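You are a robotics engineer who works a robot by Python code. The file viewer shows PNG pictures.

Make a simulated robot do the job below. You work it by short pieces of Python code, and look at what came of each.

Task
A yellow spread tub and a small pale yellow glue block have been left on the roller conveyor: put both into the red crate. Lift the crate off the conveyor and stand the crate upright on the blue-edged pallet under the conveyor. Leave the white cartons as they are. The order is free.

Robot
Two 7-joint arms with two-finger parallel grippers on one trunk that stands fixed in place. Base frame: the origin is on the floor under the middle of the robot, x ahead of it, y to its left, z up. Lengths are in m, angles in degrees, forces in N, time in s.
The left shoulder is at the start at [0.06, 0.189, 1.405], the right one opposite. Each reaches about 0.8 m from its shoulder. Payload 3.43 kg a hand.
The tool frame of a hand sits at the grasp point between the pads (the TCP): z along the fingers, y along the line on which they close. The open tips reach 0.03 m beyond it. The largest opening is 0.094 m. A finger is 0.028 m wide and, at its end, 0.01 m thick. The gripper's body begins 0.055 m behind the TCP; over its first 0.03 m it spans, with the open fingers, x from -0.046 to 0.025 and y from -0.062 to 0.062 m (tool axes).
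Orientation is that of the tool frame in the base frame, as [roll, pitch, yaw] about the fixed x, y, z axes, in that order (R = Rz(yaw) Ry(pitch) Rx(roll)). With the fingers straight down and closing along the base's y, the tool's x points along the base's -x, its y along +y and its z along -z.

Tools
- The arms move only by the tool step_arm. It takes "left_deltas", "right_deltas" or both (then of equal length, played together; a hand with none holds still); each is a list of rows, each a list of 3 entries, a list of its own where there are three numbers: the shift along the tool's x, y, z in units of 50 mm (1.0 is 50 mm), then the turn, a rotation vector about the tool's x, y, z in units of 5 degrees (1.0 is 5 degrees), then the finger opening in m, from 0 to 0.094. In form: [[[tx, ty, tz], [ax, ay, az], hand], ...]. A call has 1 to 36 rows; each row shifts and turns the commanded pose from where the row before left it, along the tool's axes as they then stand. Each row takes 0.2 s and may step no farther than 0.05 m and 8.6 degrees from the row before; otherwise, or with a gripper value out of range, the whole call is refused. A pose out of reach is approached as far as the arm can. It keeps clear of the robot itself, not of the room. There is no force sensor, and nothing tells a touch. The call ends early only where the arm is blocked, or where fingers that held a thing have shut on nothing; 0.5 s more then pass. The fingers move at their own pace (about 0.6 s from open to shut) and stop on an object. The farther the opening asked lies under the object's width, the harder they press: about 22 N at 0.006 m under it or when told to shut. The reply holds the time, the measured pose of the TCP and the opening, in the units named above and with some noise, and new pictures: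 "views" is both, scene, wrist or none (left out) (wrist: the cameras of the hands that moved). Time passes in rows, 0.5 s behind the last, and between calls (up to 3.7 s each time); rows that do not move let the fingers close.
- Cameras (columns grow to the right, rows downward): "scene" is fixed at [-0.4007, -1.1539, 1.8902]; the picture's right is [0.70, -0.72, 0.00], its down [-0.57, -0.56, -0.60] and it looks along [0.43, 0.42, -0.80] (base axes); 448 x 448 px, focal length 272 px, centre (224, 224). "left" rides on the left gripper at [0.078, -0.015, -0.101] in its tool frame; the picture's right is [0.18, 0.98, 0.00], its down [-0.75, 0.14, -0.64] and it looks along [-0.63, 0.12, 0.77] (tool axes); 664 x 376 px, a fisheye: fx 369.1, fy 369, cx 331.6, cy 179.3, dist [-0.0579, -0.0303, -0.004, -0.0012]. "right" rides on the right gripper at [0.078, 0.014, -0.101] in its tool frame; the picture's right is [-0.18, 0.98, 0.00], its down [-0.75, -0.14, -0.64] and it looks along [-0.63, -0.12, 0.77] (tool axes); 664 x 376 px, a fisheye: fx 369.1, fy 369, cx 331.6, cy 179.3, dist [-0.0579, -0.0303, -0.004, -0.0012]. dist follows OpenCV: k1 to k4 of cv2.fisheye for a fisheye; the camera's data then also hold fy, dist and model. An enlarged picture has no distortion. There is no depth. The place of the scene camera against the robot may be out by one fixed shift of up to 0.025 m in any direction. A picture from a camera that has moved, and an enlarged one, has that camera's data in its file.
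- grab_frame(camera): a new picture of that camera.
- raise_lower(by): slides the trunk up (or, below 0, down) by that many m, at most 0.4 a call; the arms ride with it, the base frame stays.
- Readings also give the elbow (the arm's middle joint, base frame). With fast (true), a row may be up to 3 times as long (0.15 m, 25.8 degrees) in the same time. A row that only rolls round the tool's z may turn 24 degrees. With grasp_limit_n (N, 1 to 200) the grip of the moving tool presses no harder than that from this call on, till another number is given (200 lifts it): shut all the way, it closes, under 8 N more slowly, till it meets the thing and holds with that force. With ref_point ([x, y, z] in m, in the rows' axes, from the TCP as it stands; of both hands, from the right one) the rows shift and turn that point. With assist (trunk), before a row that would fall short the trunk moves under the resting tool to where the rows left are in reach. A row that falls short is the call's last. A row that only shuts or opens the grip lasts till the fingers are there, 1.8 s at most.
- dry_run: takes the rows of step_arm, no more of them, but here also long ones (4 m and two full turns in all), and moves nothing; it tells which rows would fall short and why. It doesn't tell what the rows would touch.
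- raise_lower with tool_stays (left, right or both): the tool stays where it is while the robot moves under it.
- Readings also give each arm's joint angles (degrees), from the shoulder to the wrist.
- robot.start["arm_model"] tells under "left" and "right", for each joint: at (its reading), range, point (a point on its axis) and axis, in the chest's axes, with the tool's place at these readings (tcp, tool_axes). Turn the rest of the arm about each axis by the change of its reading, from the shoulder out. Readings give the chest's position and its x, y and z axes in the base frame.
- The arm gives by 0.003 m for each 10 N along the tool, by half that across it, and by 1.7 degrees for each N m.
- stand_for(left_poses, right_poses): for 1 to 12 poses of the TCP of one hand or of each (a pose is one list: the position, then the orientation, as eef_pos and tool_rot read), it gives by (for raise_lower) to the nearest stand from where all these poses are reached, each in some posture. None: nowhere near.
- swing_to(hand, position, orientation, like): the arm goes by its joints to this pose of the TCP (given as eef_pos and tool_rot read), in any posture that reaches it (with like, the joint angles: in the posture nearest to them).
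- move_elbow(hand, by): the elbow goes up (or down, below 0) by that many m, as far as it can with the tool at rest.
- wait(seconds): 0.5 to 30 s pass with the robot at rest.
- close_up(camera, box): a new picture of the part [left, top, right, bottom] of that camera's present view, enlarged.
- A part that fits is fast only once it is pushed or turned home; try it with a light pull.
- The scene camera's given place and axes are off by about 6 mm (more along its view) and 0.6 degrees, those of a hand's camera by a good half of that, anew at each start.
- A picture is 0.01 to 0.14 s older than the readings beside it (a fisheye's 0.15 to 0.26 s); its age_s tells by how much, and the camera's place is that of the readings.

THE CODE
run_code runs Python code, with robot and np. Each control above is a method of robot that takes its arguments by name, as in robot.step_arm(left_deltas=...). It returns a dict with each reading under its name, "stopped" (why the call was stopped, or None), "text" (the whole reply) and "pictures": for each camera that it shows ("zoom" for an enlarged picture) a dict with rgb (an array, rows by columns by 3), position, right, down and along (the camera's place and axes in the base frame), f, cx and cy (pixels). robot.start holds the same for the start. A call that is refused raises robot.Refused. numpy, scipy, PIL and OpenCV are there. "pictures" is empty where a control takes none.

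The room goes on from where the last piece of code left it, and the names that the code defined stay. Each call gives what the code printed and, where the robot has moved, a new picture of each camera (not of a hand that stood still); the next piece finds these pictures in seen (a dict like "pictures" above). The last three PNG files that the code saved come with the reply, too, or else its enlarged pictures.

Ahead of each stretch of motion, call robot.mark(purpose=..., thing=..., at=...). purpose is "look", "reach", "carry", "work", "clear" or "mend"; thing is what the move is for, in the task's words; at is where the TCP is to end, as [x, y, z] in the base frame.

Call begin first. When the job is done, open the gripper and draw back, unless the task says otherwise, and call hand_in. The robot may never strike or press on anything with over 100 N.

Request:
begin()

```text
The code runs in /workdir/runs/start0.
time_s: 0.0
left_eef_pos: [0.2854, -0.0276, 1.3818]
left_tool_rot: [-179.9, 0.0, 180.0]
left_finger_gap: 0.0939
left_joint angles: [-43.9, 8.4, -3.4, 120.7, 0.0, 54.4, 43.9]
left_elbow: [0.1107, 0.1405, 1.7186]
right_eef_pos: [0.2736, -0.3101, 1.3332]
right_tool_rot: [179.9, 0.0, -179.9]
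right_finger_gap: 0.094
right_joint angles: [29.4, -3.6, 9.0, 133.0, 0.0, 41.6, -29.4]
right_elbow: [0.0946, -0.2085, 1.7169]
trunk travel left (down, up): [-0.977, 0.013]
chest position: [0.0004, -0.0004, 1.4043]
chest axes: [[1.0, 0.0, -0.0005], [0.0, 1.0, 0.0008], [0.0005, -0.0008, 1.0]]
at 0 s; pictures: scene, right, left
```

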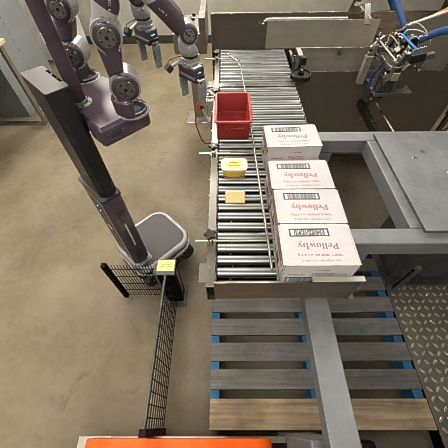

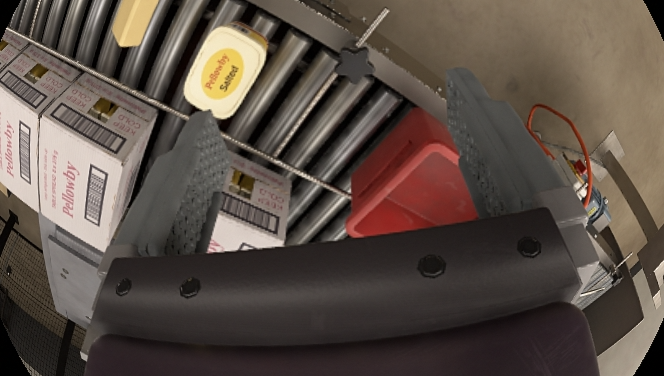

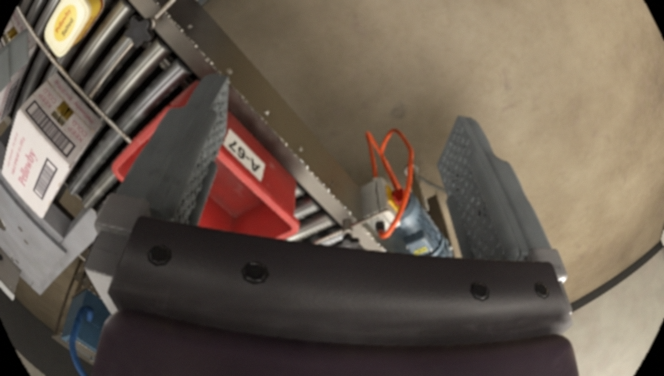

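```python
import json
from PIL import Image
s=robot.start
for k,v in s.items():
    if k!='pictures': print(k, v)
for c,p in s['pictures'].items():
    print(c,{k:v for k,v in p.items() if k!='rgb'})
def save(p,name,scale=1):
    im=Image.fromarray(np.asarray(p['rgb']).astype(np.uint8))
    if scale!=1: im=im.resize((int(im.width*scale),int(im.height*scale)),Image.LANCZOS)
    im.save(name)
save(s['pictures']['scene'],'scene.png',2.5)
z1=robot.close_up(camera='scene',box=[190,80,320,210])['pictures']['zoom']
print({k:v for k,v in z1.items() if k!='rgb'},z1['rgb'].shape)
save(z1,'z1.png',2)
z2=robot.close_up(camera='scene',box=[180,230,398,448])['pictures']['zoom']
save(z2,'z2.png',2)
```

```text
stopped None
text time_s: 0.0
left_eef_pos: [0.2854, -0.0276, 1.3818]
left_tool_rot: [-179.9, 0.0, 180.0]
left_finger_gap: 0.0939
left_joint angles: [-43.9, 8.4, -3.4, 120.7, 0.0, 54.4, 43.9]
left_elbow: [0.1107, 0.1405, 1.7186]
right_eef_pos: [0.2736, -0.3101, 1.3332]
right_tool_rot: [179.9, 0.0, -179.9]
right_finger_gap: 0.094
right_joint angles: [29.4, -3.6, 9.0, 133.0, 0.0, 41.6, -29.4]
right_elbow: [0.0946, -0.2085, 1.7169]
trunk travel left (down, up): [-0.977, 0.013]
chest position: [0.0004, -0.0004, 1.4043]
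chest axes: [[1.0, 0.0, -0.0005], [0.0, 1.0, 0.0008], [0.0005, -0.0008, 1.0]]
time_s 0.0
left_eef_pos [0.2854, -0.0276, 1.3818]
left_tool_rot [-179.9, 0.0, 180.0]
left_finger_gap 0.0939
left_joint angles [-43.9, 8.4, -3.4, 120.7, 0.0, 54.4, 43.9]
left_elbow [0.1107, 0.1405, 1.7186]
right_eef_pos [0.2736, -0.3101, 1.3332]
right_tool_rot [179.9, 0.0, -179.9]
right_finger_gap 0.094
right_joint angles [29.4, -3.6, 9.0, 133.0, 0.0, 41.6, -29.4]
right_elbow [0.0946, -0.2085, 1.7169]
trunk travel left (down, up) [-0.977, 0.013]
chest position [0.0004, -0.0004, 1.4043]
chest axes [[1.0, 0.0, -0.0005], [0.0, 1.0, 0.0008], [0.0005, -0.0008, 1.0]]
arm_model {'left': {'at': [-43.88, 8.38, -3.42, 120.65, 0.0, 54.39, 43.88], 'range': [[-129.0, 129.0], [-18.0, 155.0], [-26.0, 95.0], [2.0, 147.0], [-164.0, 164.0], [-115.0, 55.0], [-172.0, 172.0]], 'point': [[0.0594, 0.1898, -0.0997], [0.0593, 0.1899, 0.0003], [0.0759, 0.174, 0.1574], [0.1106, 0.1406, 0.3126], [0.1759, 0.0779, 0.2904], [0.2838, -0.0259, 0.1835], [0.2838, -0.0259, 0.1135]], 'axis': [[-0.0005, 0.0008, 1.0], [0.6932, 0.7208, -0.0002], [0.6932, 0.7208, -0.0002], [0.6932, 0.7208, -0.0002], [-0.5862, 0.564, 0.5816], [0.6932, 0.7207, -0.0002], [-0.0005, 0.0008, 1.0]], 'slides': [False, False, False, False, False, False, False], 'tcp': [0.2839, -0.026, -0.0215], 'tool_axes': [[-1.0, 0.0, -0.0005], [0.0, 1.0, -0.0008], [0.0005, -0.0008, -1.0]]}, 'right': {'at': [29.43, -3.58, 9.04, 132.96, 0.0, 41.58, -29.44], 'range': [[-129.0, 129.0], [-18.0, 155.0], [-26.0, 95.0], [2.0, 147.0], [-164.0, 164.0], [-115.0, 55.0], [-172.0, 172.0]], 'point': [[0.0594, -0.1878, -0.0994], [0.0593, -0.1877, 0.0006], [0.0506, -0.1827, 0.159], [0.0938, -0.207, 0.3138], [0.1664, -0.248, 0.2721], [0.2728, -0.3081, 0.1346], [0.2728, -0.3082, 0.0646]], 'axis':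 [[0.0005, -0.0008, -1.0], [0.4914, 0.871, -0.0004], [0.4914, 0.871, -0.0004], [0.4914, 0.871, -0.0004], [0.5783, -0.3267, -0.7475], [0.4914, 0.8709, -0.0004], [0.0005, -0.0007, -1.0]], 'slides': [False, False, False, False, False, False, False], 'tcp': [0.2729, -0.3083, -0.0704], 'tool_axes': [[-1.0, -0.0002, -0.0005], [-0.0002, 1.0, -0.0007], [0.0005, -0.0007, -1.0]]}}
scene {'position': array([-0.4007, -1.1539,  1.8902]), 'right': array([ 0.6973, -0.7168,  0.    ]), 'down': array([-0.5728, -0.5572, -0.6013]), 'along': array([ 0.431 ,  0.4192, -0.7991]), 'f': 272.4, 'cx': 224.0, 'cy': 224.0, 'age_s': 0.08}
right {'position': array([ 0.1959, -0.2943,  1.4331]), 'right': array([1.853e-01, 9.827e-01, 7.000e-04]), 'down': array([ 0.7538, -0.1426,  0.6414]), 'along': array([ 0.6304, -0.1183, -0.7672]), 'f': 369.1, 'cx': 331.6, 'cy': 179.3, 'fy': 369.0, 'dist': array([-0.0579, -0.0303, -0.004 , -0.0012]), 'model': 'fisheye', 'age_s': 0.236}
left {'position': array([ 0.208 , -0.0415,  1.4826]), 'right': array([-0.1845,  0.9828,  0.0017]), 'down': array([0.7544, 0.1405, 0.6412]), 'along': array([ 0.63  ,  0.1196, -0.7674]), 'f': 369.1, 'cx': 331.6, 'cy': 179.3, 'fy': 369.0, 'dist': array([-0.0579, -0.0303, -0.004 , -0.0012]), 'model': 'fisheye', 'age_s': 0.203}
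{'position': array([-0.4007, -1.1539,  1.8902]), 'right': array([ 0.6973, -0.7168,  0.    ]), 'down': array([-0.5728, -0.5572, -0.6013]), 'along': array([ 0.431 ,  0.4192, -0.7991]), 'f': 938.8, 'cx': 117.2, 'cy': 496.2, 'age_s': 0.08} (448, 448, 3)
at 0 s; pictures: scene.png, z1.png, z2.png
```

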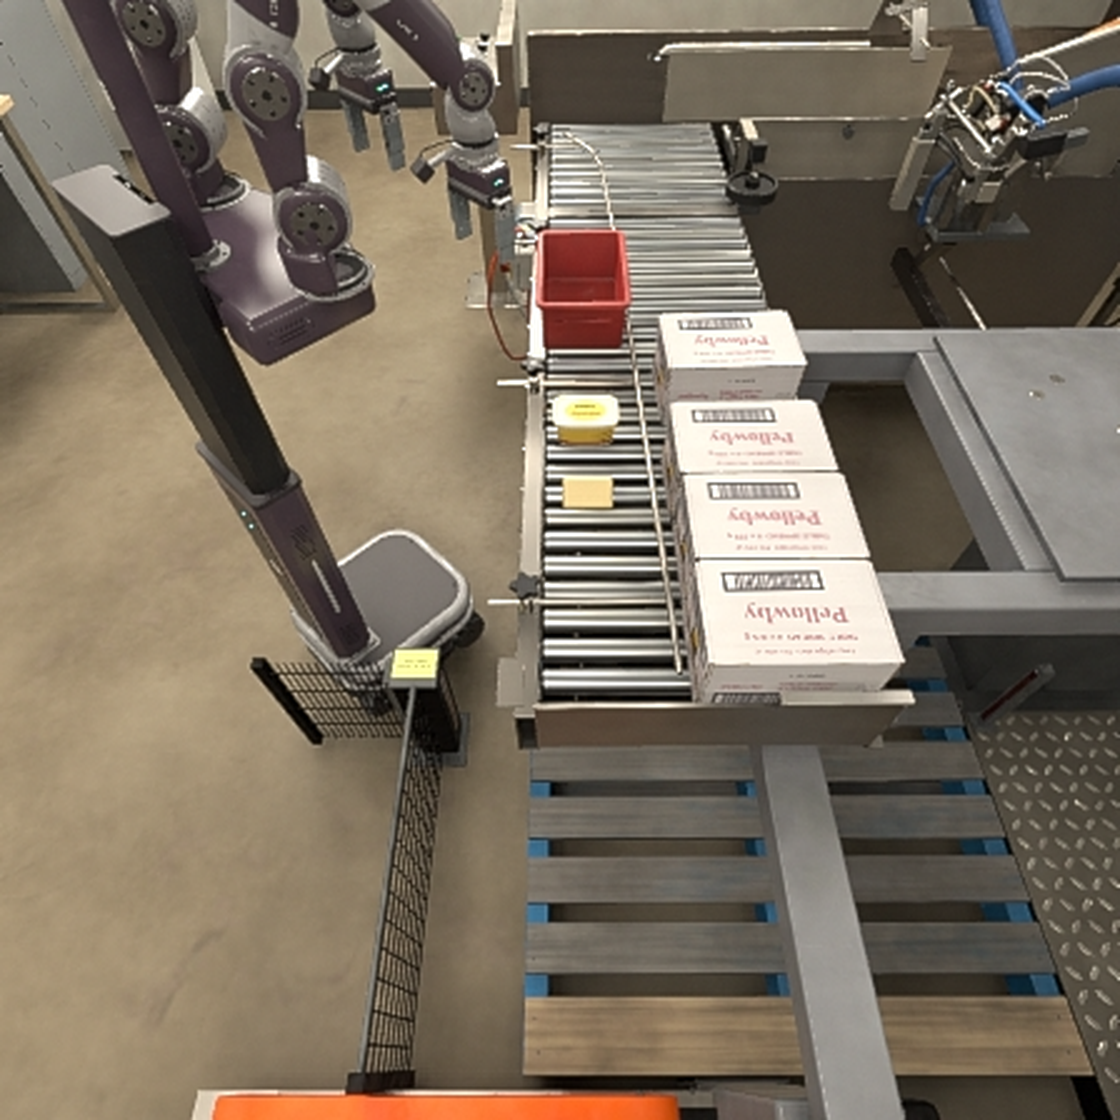

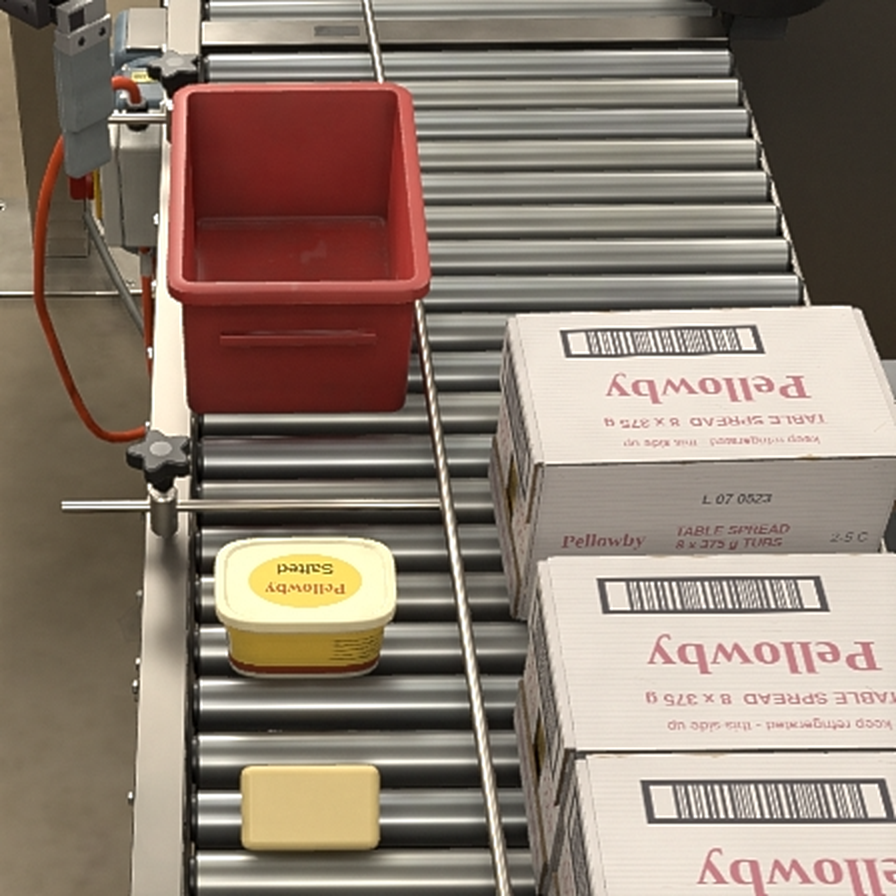

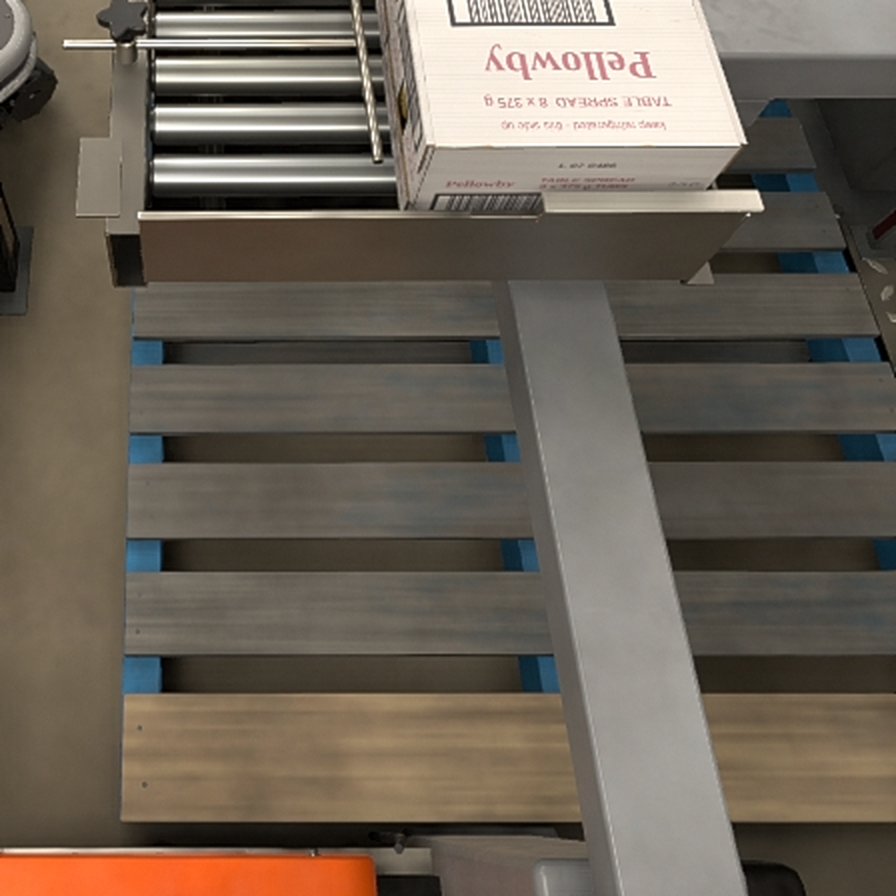

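```python
import cv2
from scipy.spatial.transform import Rotation as Rot
def ray(p,u,v):
    if p.get('model')=='fisheye':
        K=np.array([[p['f'],0,p['cx']],[0,p['fy'],p['cy']],[0,0,1.]])
        x,y=cv2.fisheye.undistortPoints(np.array([[[u,v]]],float),K,np.array(p['dist'],float))[0,0]
    else:
        x=(u-p['cx'])/p['f']; y=(v-p['cy'])/p['f']
    d=np.array(p['right'])*x+np.array(p['down'])*y+np.array(p['along'])
    return np.array(p['position'],float),d/np.linalg.norm(d)
def proj(p,X):
    X=np.array(X,float)-np.array(p['position'])
    c=np.array([X@np.array(p['right']),X@np.array(p['down']),X@np.array(p['along'])])
    if p.get('model')=='fisheye':
        r=np.hypot(c[0],c[1]); th=np.arctan2(r,c[2]); k=p['dist']
        thd=th*(1+k[0]*th**2+k[1]*th**4+k[2]*th**6+k[3]*th**8)
        return np.array([p['cx']+p['f']*thd*c[0]/r,p['cy']+p['fy']*thd*c[1]/r])
    return np.array([p['cx']+p['f']*c[0]/c[2],p['cy']+p['f']*c[1]/c[2]])
def onz(p,u,v,z):
    o,d=ray(p,u,v); return o+d*(z-o[2])/d[2]
def tri(*obs):
    A=np.zeros((3,3));b=np.zeros(3);rs=[]
    for p,u,v in obs:
        o,d=ray(p,u,v); M=np.eye(3)-np.outer(d,d); A+=M;b+=M@o; rs.append((o,M))
    X=np.linalg.solve(A,b)
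    return X,[round(float(np.linalg.norm(M@(X-o))),4) for o,M in rs]
np.set_printoptions(precision=4,suppress=True)
S0=s['pictures']['scene'];R0=s['pictures']['right'];L0=s['pictures']['left']
save(R0,'r0.png',2);save(L0,'l0.png',2)
zr=robot.close_up(camera='right',box=[90,0,310,150])['pictures']['zoom']
print({k:v for k,v in zr.items() if k!='rgb'},zr['rgb'].shape)
save(zr,'zr.png',2)
```

```text
{'position': array([ 0.1959, -0.2943,  1.4331]), 'right': array([0.1853, 0.9827, 0.0007]), 'down': array([ 0.7538, -0.1426,  0.6414]), 'along': array([ 0.6304, -0.1183, -0.7672]), 'f': 742.7, 'cx': 707.3, 'cy': 623.9, 'age_s': 0.236} (664, 664, 3)
at 0 s; pictures: r0.png, l0.png, zr.png
```

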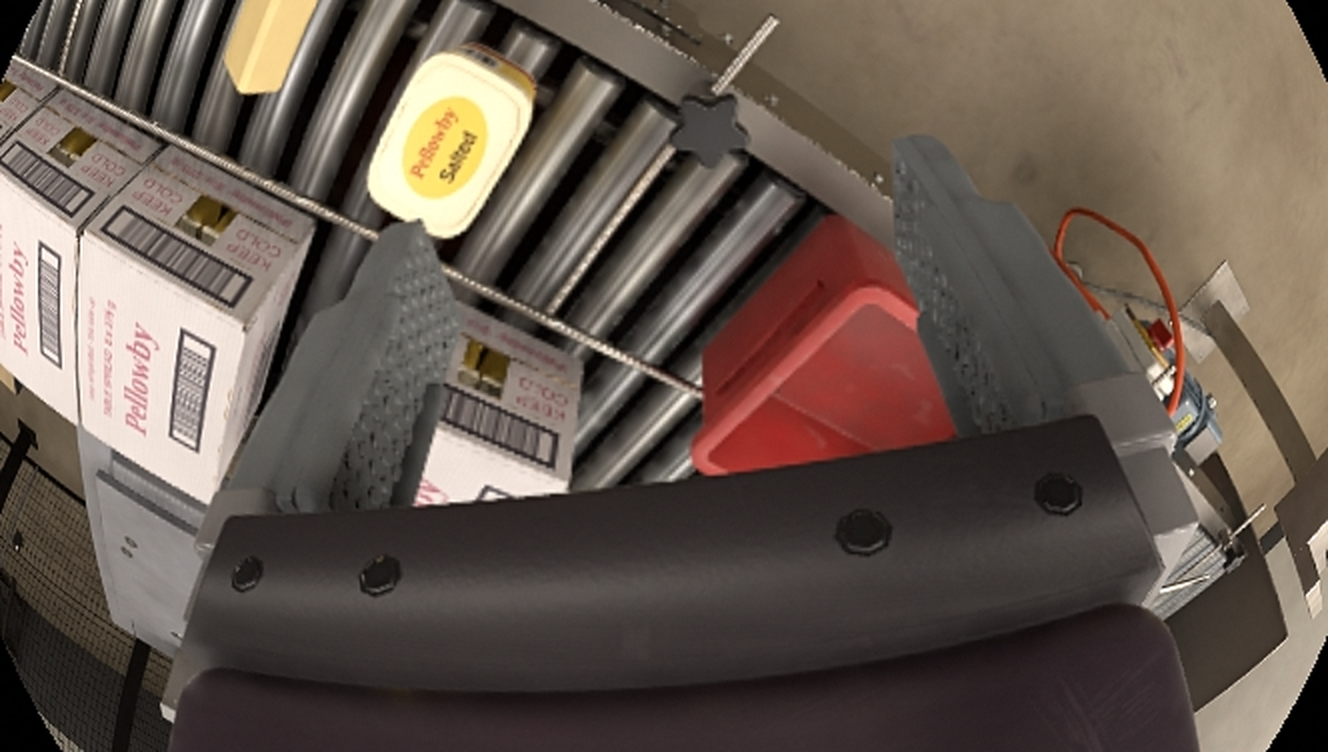

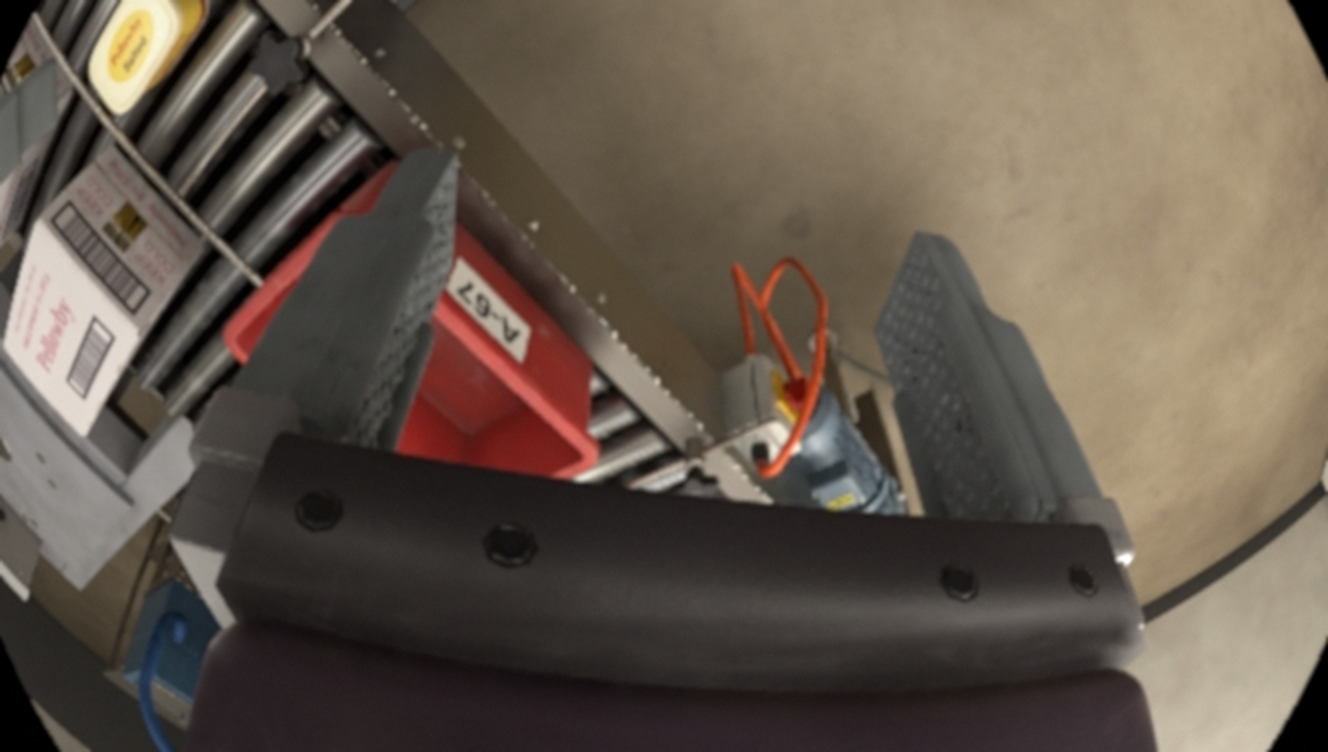

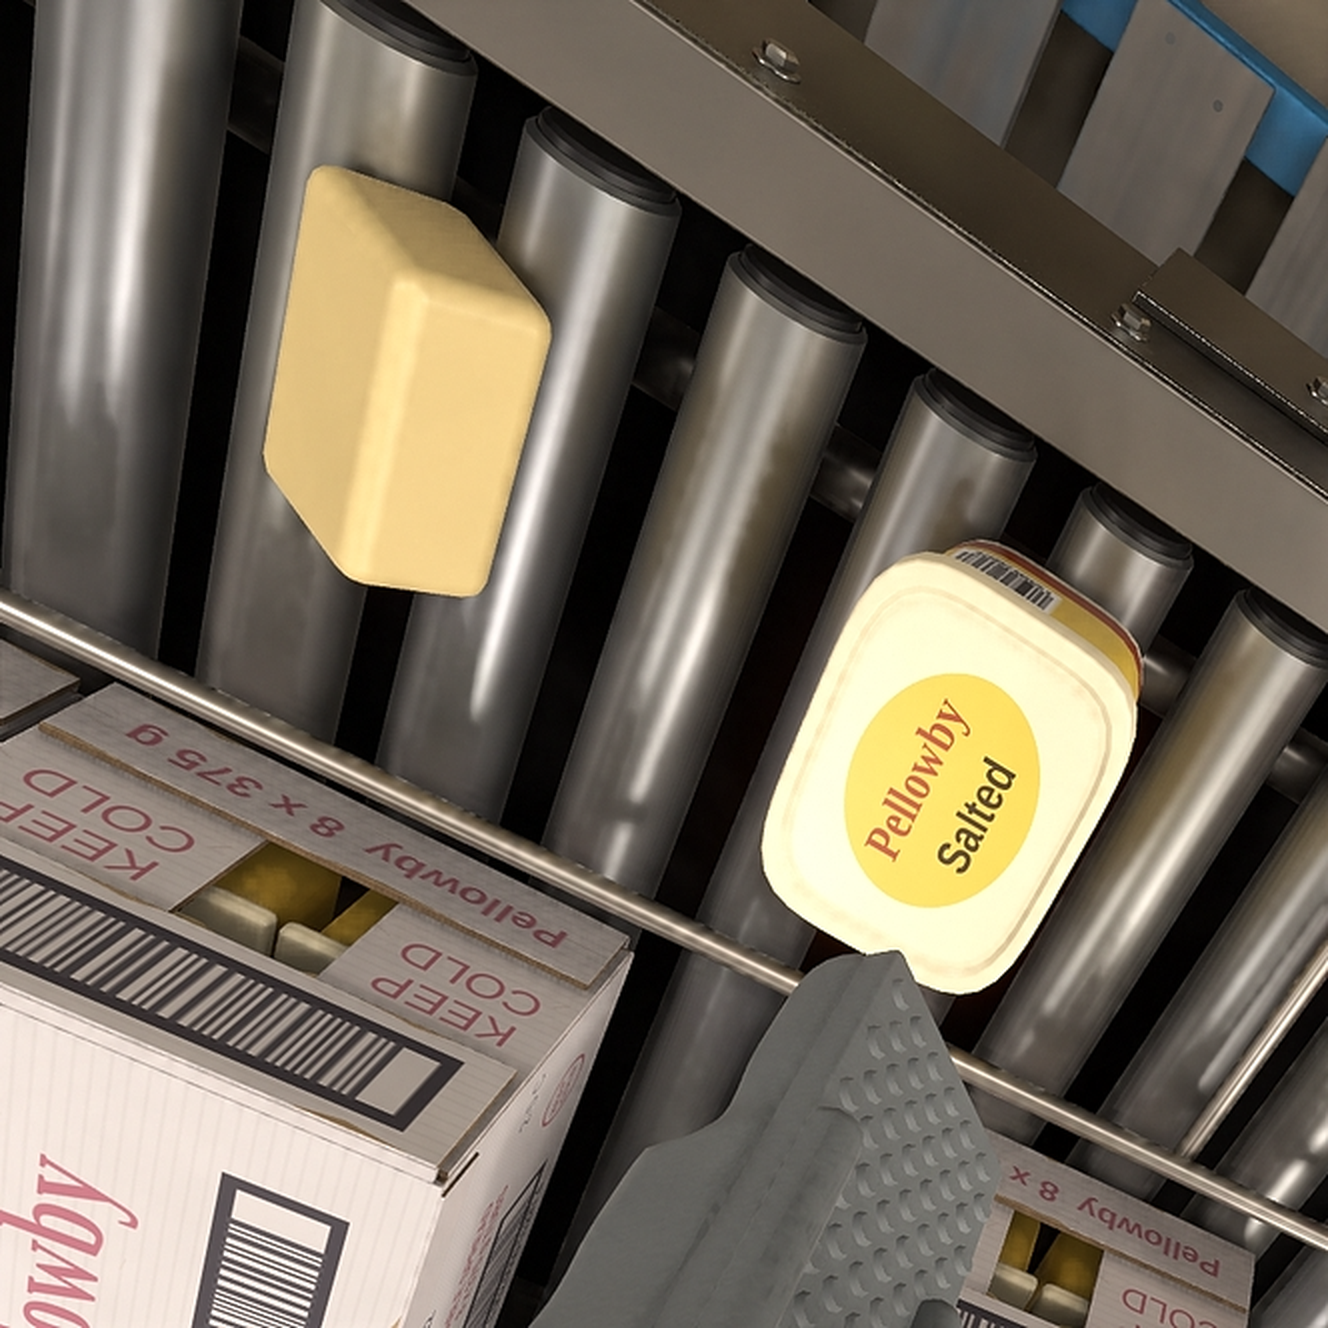

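```python
def zoom(cam,box,name,scale=None):
    z=robot.close_up(camera=cam,box=box)['pictures']['zoom']
    sc=scale or (2 if cam=='scene' else 1.5)
    save(z,name,sc)
    zz=dict(z); 
    for k in ('f','cx','cy'): zz[k]=z[k]*sc
    zz['rgb']=np.array(Image.open(name))
    print(name,{k:zz[k] for k in ('f','cx','cy')},zz['rgb'].shape)
    return zz
def scaled(p,sc):
    q=dict(p)
    for k in ('f','cx','cy','fy'):
        if k in q: q[k]=q[k]*sc
    return q
Z1=scaled(z1,2);Z2=scaled(z2,2);ZR=scaled(zr,2);R0s=scaled(R0,2);L0s=scaled(L0,2);S0s=scaled(S0,2.5)
Z3=zoom('scene',[200,140,275,215],'z3.png')
ZL=zoom('left',[0,0,170,130],'zl.png',2)
ZR2=zoom('right',[200,0,420,100],'zr2.png',2)
```

```text
z3.png {'f': 3254.4, 'cx': 286.8, 'cy': 1003.6} (896, 896, 3)
zl.png {'f': 664.6, 'cx': 1424.8, 'cy': 1424.8} (1328, 1328, 3)
zr2.png {'f': 1911.4, 'cx': 805.8, 'cy': 1422.4} (1328, 1328, 3)
at 0 s; pictures: z3.png, zl.png, zr2.png
```

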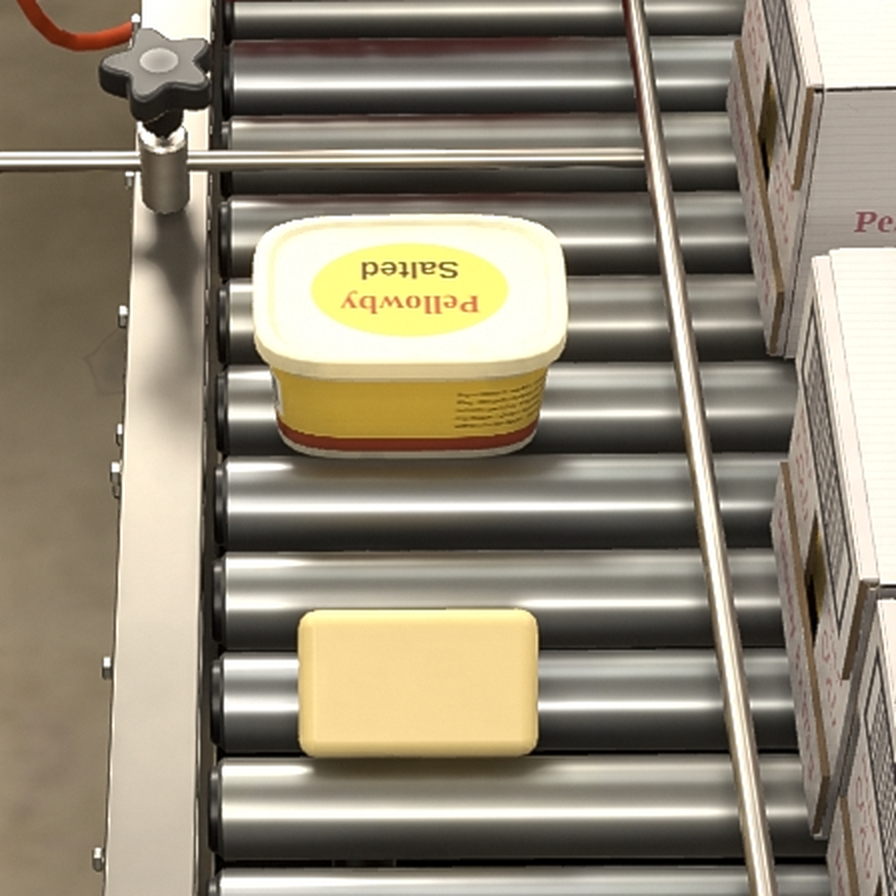

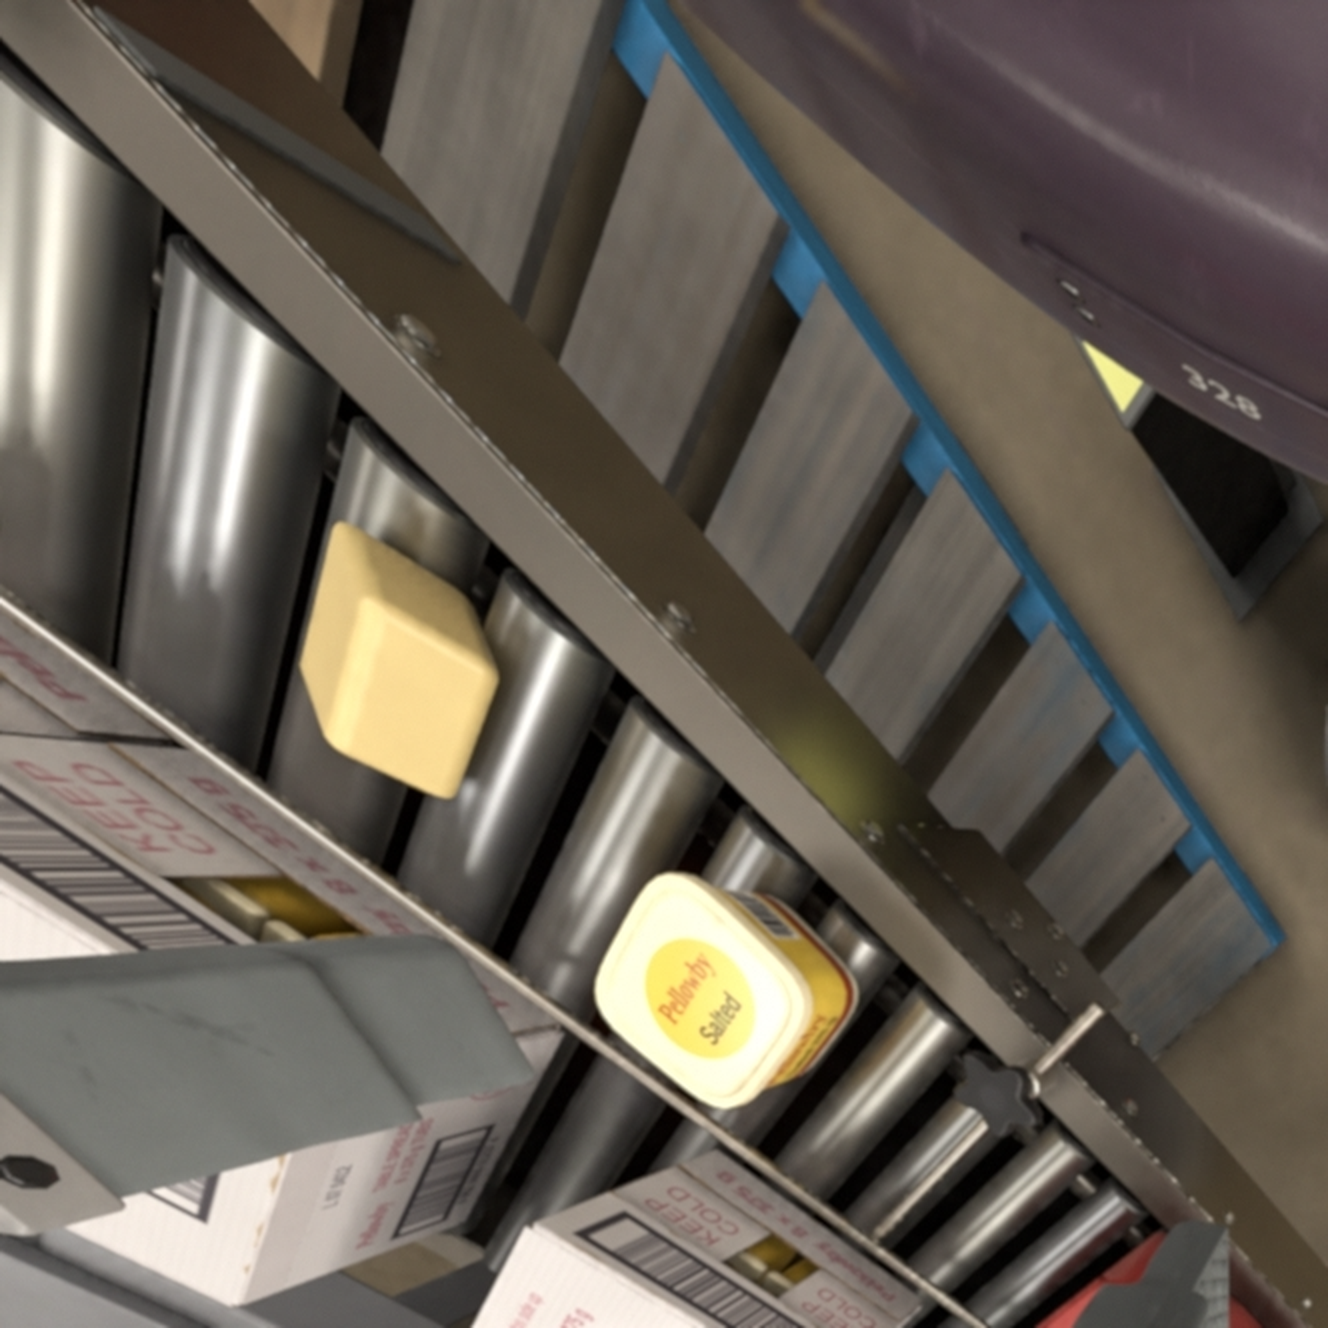

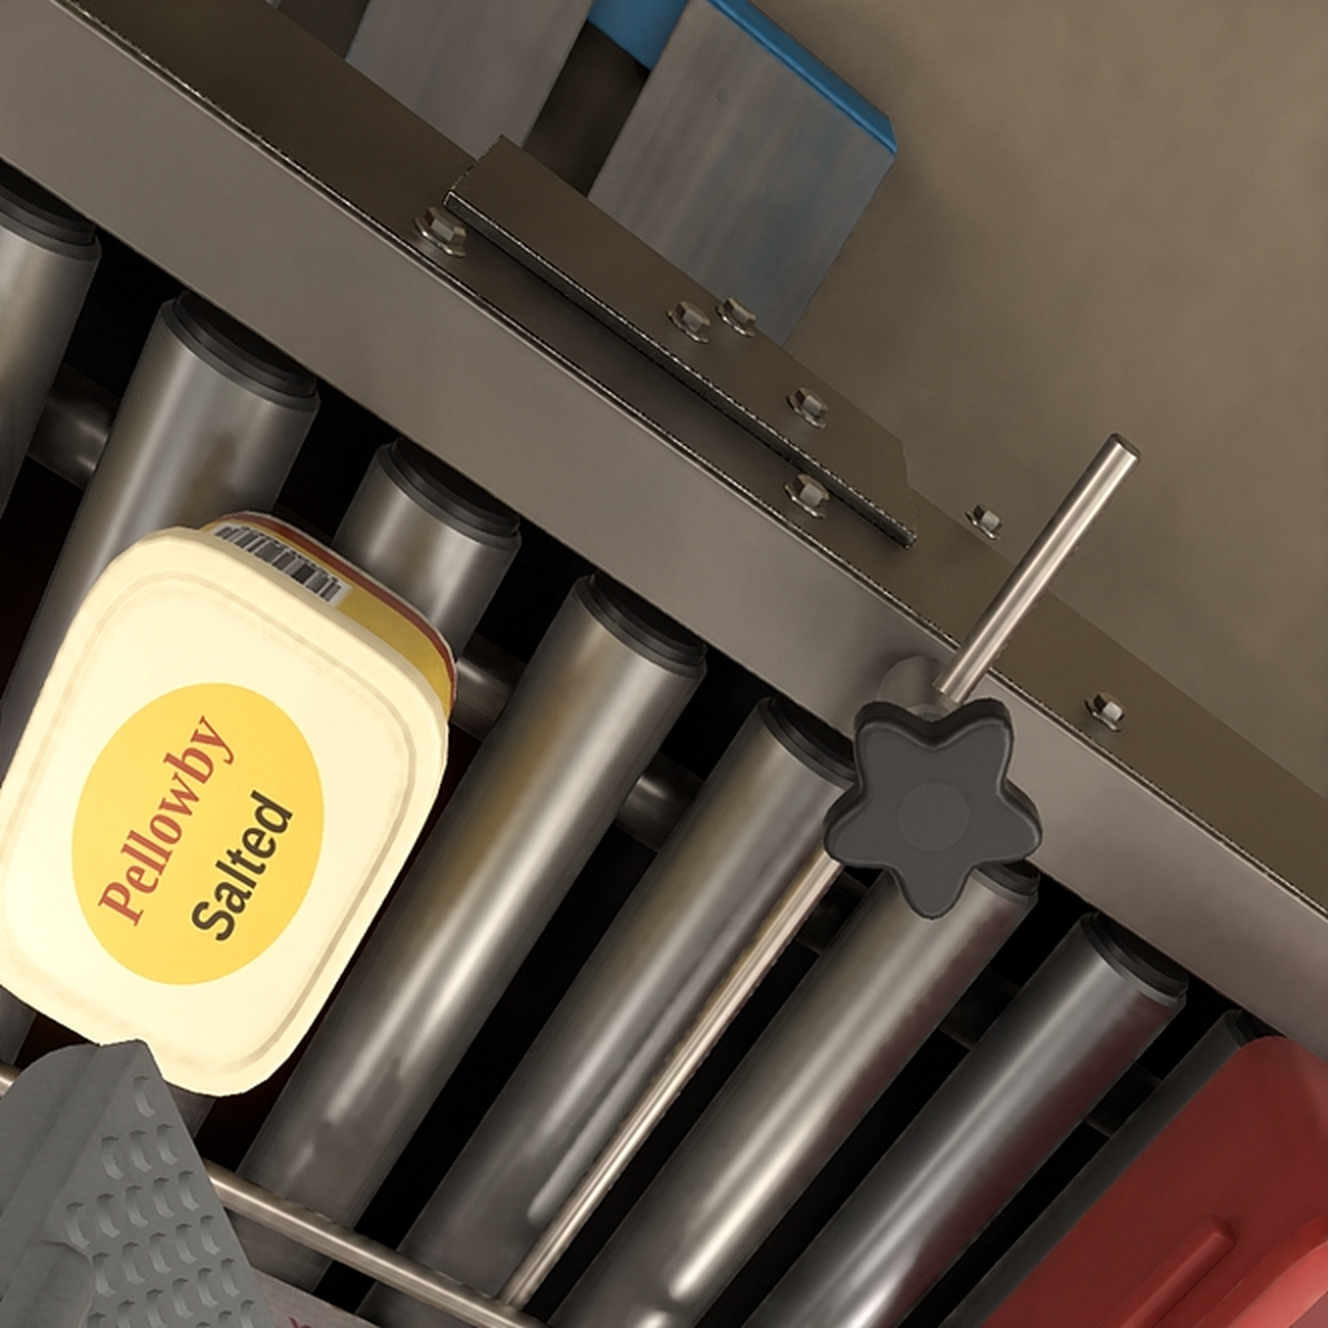

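```python
F={'knob':[(Z3,157,61),(ZR2,934,815),(ZL,994,1095)],
'rodend':[(Z1,63,506),(ZR2,1124,445),(ZL,1098,1011)],
'rodj':[(Z3,652,157),(ZR2,508,1310),(ZL,877,1241)],
'label':[(Z3,410,289),(ZR,943,792),(ZL,699,1000)],
'S':[(Z3,451,269),(ZR,957,858),(ZL,711,1035)],
'blk_tl':[(Z3,304,615),(ZR,410,280),(ZL,367,625)],
'blk_tr':[(Z3,533,615),(ZR,357,578),(ZL,335,745)],
'blk_bl':[(Z3,304,752),(ZR,316,170),(ZL,338,524)],
'blk_br':[(Z3,533,752),(ZR,265,462),(ZL,301,665)],
}
U=np.array([0.7168,0.6973,0]);V=np.array([0.6973,-0.7168,0]);Zv=np.array([0,0,1.])
def uv(X): return np.array([X@U,X@V,X[2]])
def xyz(u,v,z): return U*u+V*v+Zv*z
for k,o in F.items():
    a=tri(*o);b=tri(*o[1:]);c=tri(*o[:2])
    print(k,uv(a[0]),a[1],'| RL',uv(b[0]),b[1],'| SR',uv(c[0]),c[1])
print('pallet corner',tri((ZR2,895,152),(ZL,1282,941)),uv(tri((ZR2,895,152),(ZL,1282,941))[0]))
print(uv(S0['position']))
```

```text
knob [0.0618 0.4788 1.0134] [0.0161, 0.0078, 0.0084] | RL [0.0591 0.4723 1.0092] [0.0002, 0.0002] | SR [0.0616 0.4818 1.0176] [0.0119, 0.0119]
rodend [0.0605 0.4026 0.9644] [0.016, 0.0103, 0.0061] | RL [0.0582 0.396  0.9593] [0.0026, 0.0026] | SR [0.0567 0.4054 0.9717] [0.0128, 0.0128]
rodj [0.068  0.6991 0.9548] [0.0152, 0.0078, 0.0074] | RL [0.0651 0.6945 0.9494] [0.0002, 0.0002] | SR [0.069  0.7014 0.9577] [0.0115, 0.0115]
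label [-0.073   0.5856  1.0035] [0.015, 0.0085, 0.0065] | RL [-0.0757  0.5796  0.9999] [0.0011, 0.0011] | SR [-0.0724  0.5879  1.0061] [0.0117, 0.0117]
S [-0.0607  0.6028  1.0026] [0.0153, 0.0079, 0.0075] | RL [-0.0639  0.5981  0.9969] [0.0003, 0.0003] | SR [-0.06    0.6052  1.0057] [0.0116, 0.0116]
blk_tl [-0.2366  0.5458  0.9917] [0.0093, 0.0108, 0.0021] | RL [-0.2326  0.5359  1.0002] [0.006, 0.006] | SR [-0.2379  0.5451  0.993 ] [0.01, 0.01]
blk_tr [-0.2368  0.6299  0.9866] [0.0136, 0.0071, 0.0066] | RL [-0.2408  0.6264  0.9808] [0.0004, 0.0004] | SR [-0.2361  0.6323  0.9892] [0.0103, 0.0103]
blk_bl [-0.2765  0.5447  0.9576] [0.0107, 0.0069, 0.0041] | RL [-0.2792  0.5408  0.9543] [0.0018, 0.0018] | SR [-0.2766  0.5462  0.9599] [0.0087, 0.0087]
blk_br [-0.2773  0.6301  0.9551] [0.0131, 0.0072, 0.0061] | RL [-0.2816  0.627   0.949 ] [0.0009, 0.0009] | SR [-0.2767  0.6323  0.9577] [0.0101, 0.0101]
pallet corner (array([ 0.3525, -0.2679,  0.0439]), [0.0041, 0.0041]) [0.0659 0.4378 0.0439]
[-1.0918  0.5477  1.8902]
at 0 s; pictures: none, as the robot has not moved
```

```python
Z4=zoom('scene',[85,190,235,340],'z4.png')
Z5=zoom('scene',[115,0,225,110],'z5.png')
ZL2=zoom('left',[60,0,460,200],'zl2.png',2)
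```

```text
z4.png {'f': 1627.2, 'cx': 830.2, 'cy': 203.0} (896, 896, 3)
z5.png {'f': 2218.8, 'cx': 887.8, 'cy': 1824.6} (896, 896, 3)
zl2.png {'f': 825.8, 'cx': 989.0, 'cy': 959.6} (1328, 1328, 3)
at 0 s; pictures: z4.png, z5.png, zl2.png
```

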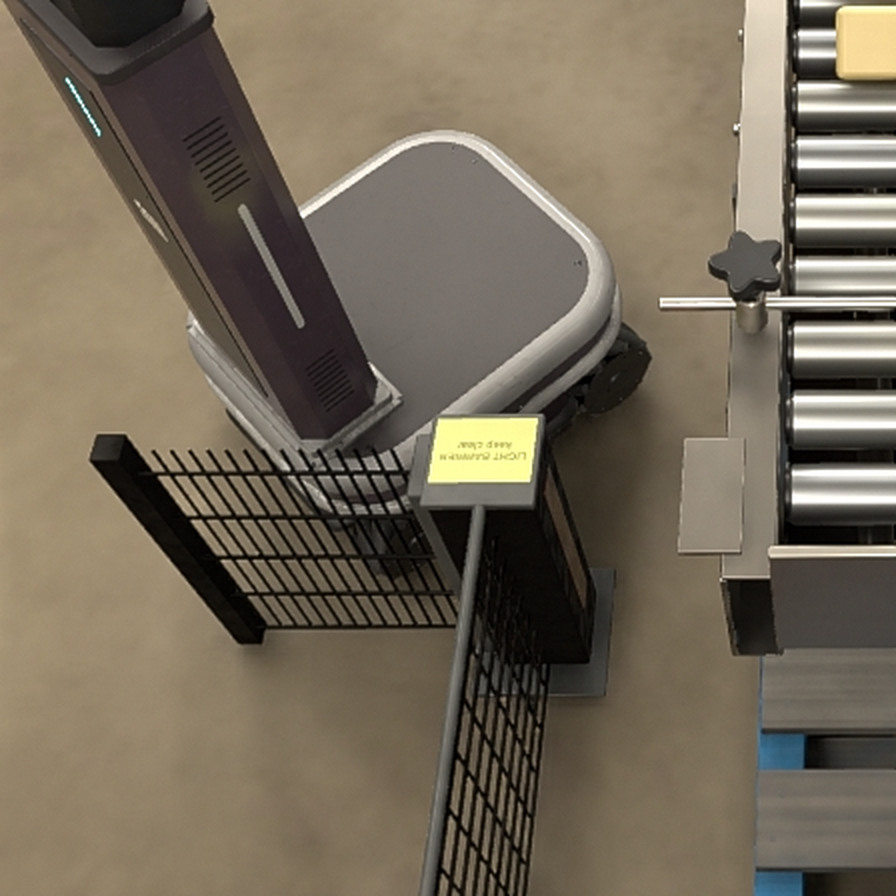

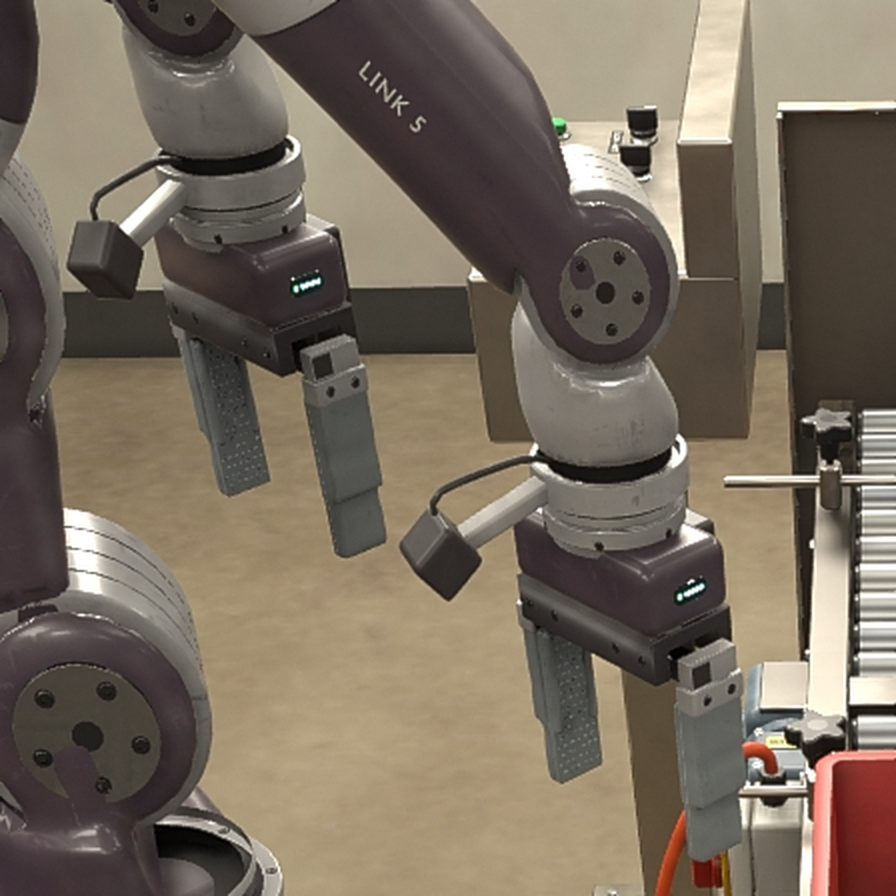

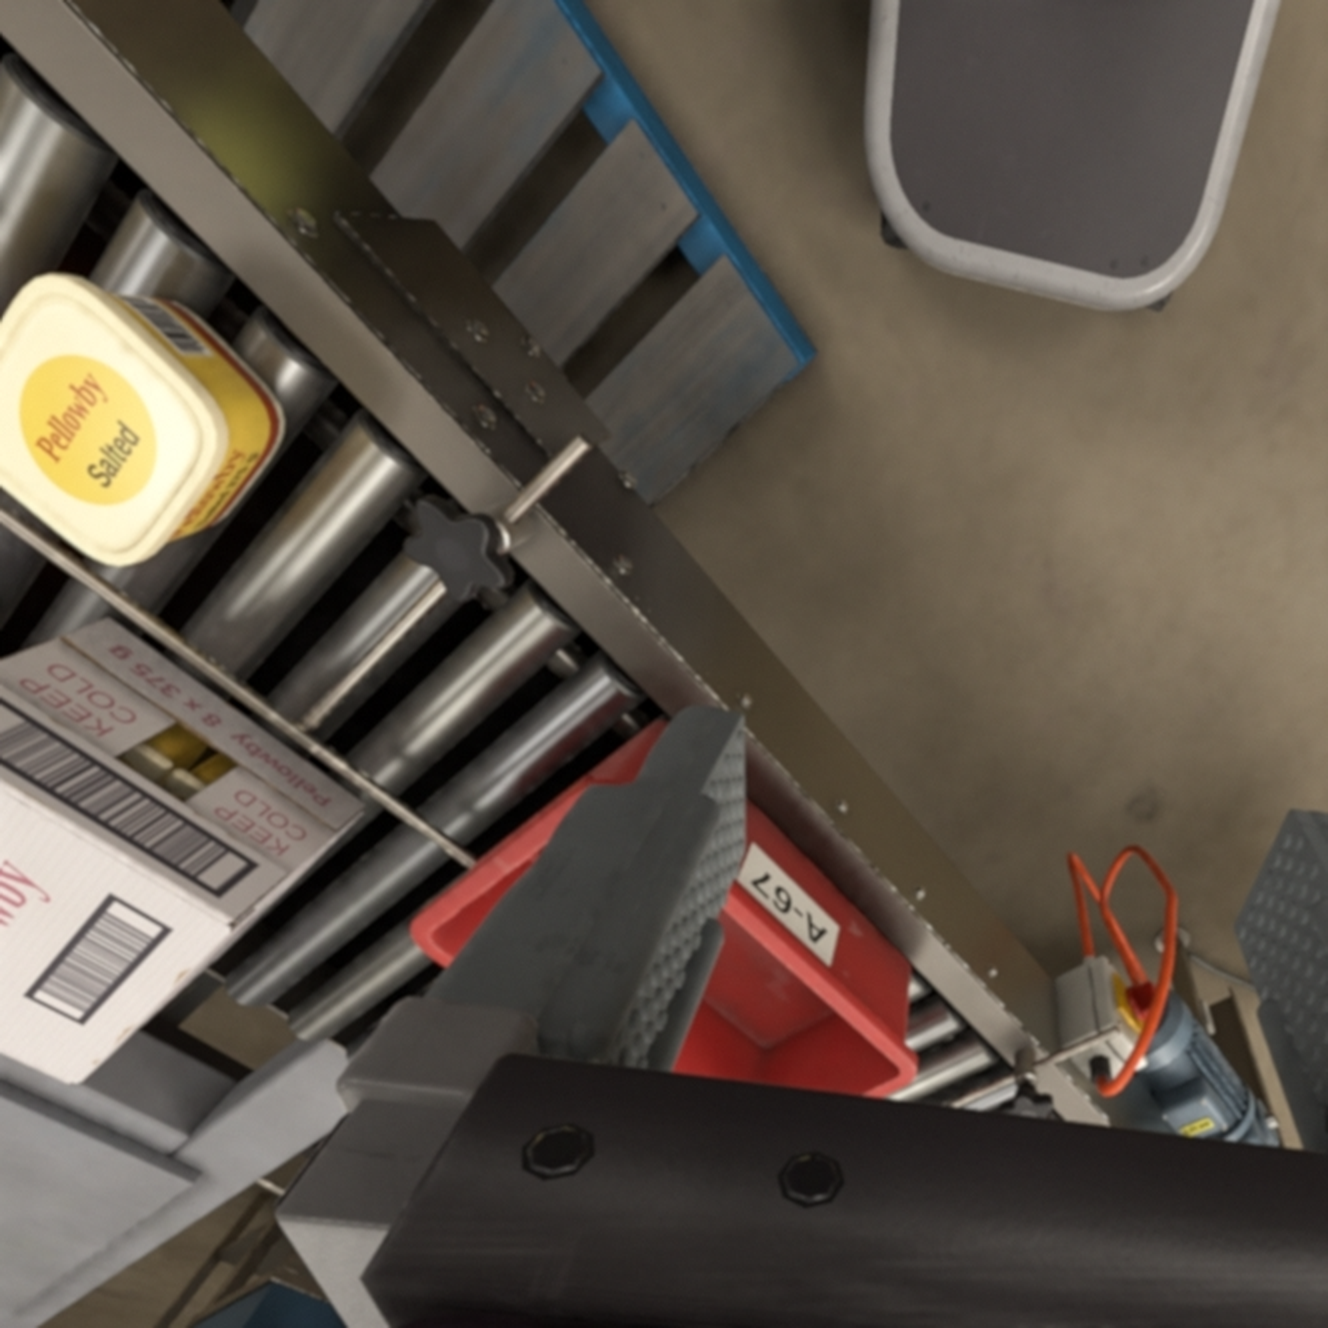

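```python
ZR3=zoom('right',[0,0,664,100],'zr3.png',2)
ZR4=zoom('right',[330,90,500,260],'zr4.png',1.5)
ZR5=zoom('right',[100,0,520,20],'zr5.png',2)
```

```text
zr3.png {'f': 309.6, 'cx': 663.6, 'cy': 663.6} (1328, 1328, 3)
zr4.png {'f': 1925.25, 'cx': 8.399999999999999, 'cy': 524.4000000000001} (996, 996, 3)
zr5.png {'f': 862.0, 'cx': 763.8, 'cy': 1161.2} (1328, 1328, 3)
at 0 s; pictures: zr3.png, zr4.png, zr5.png
```

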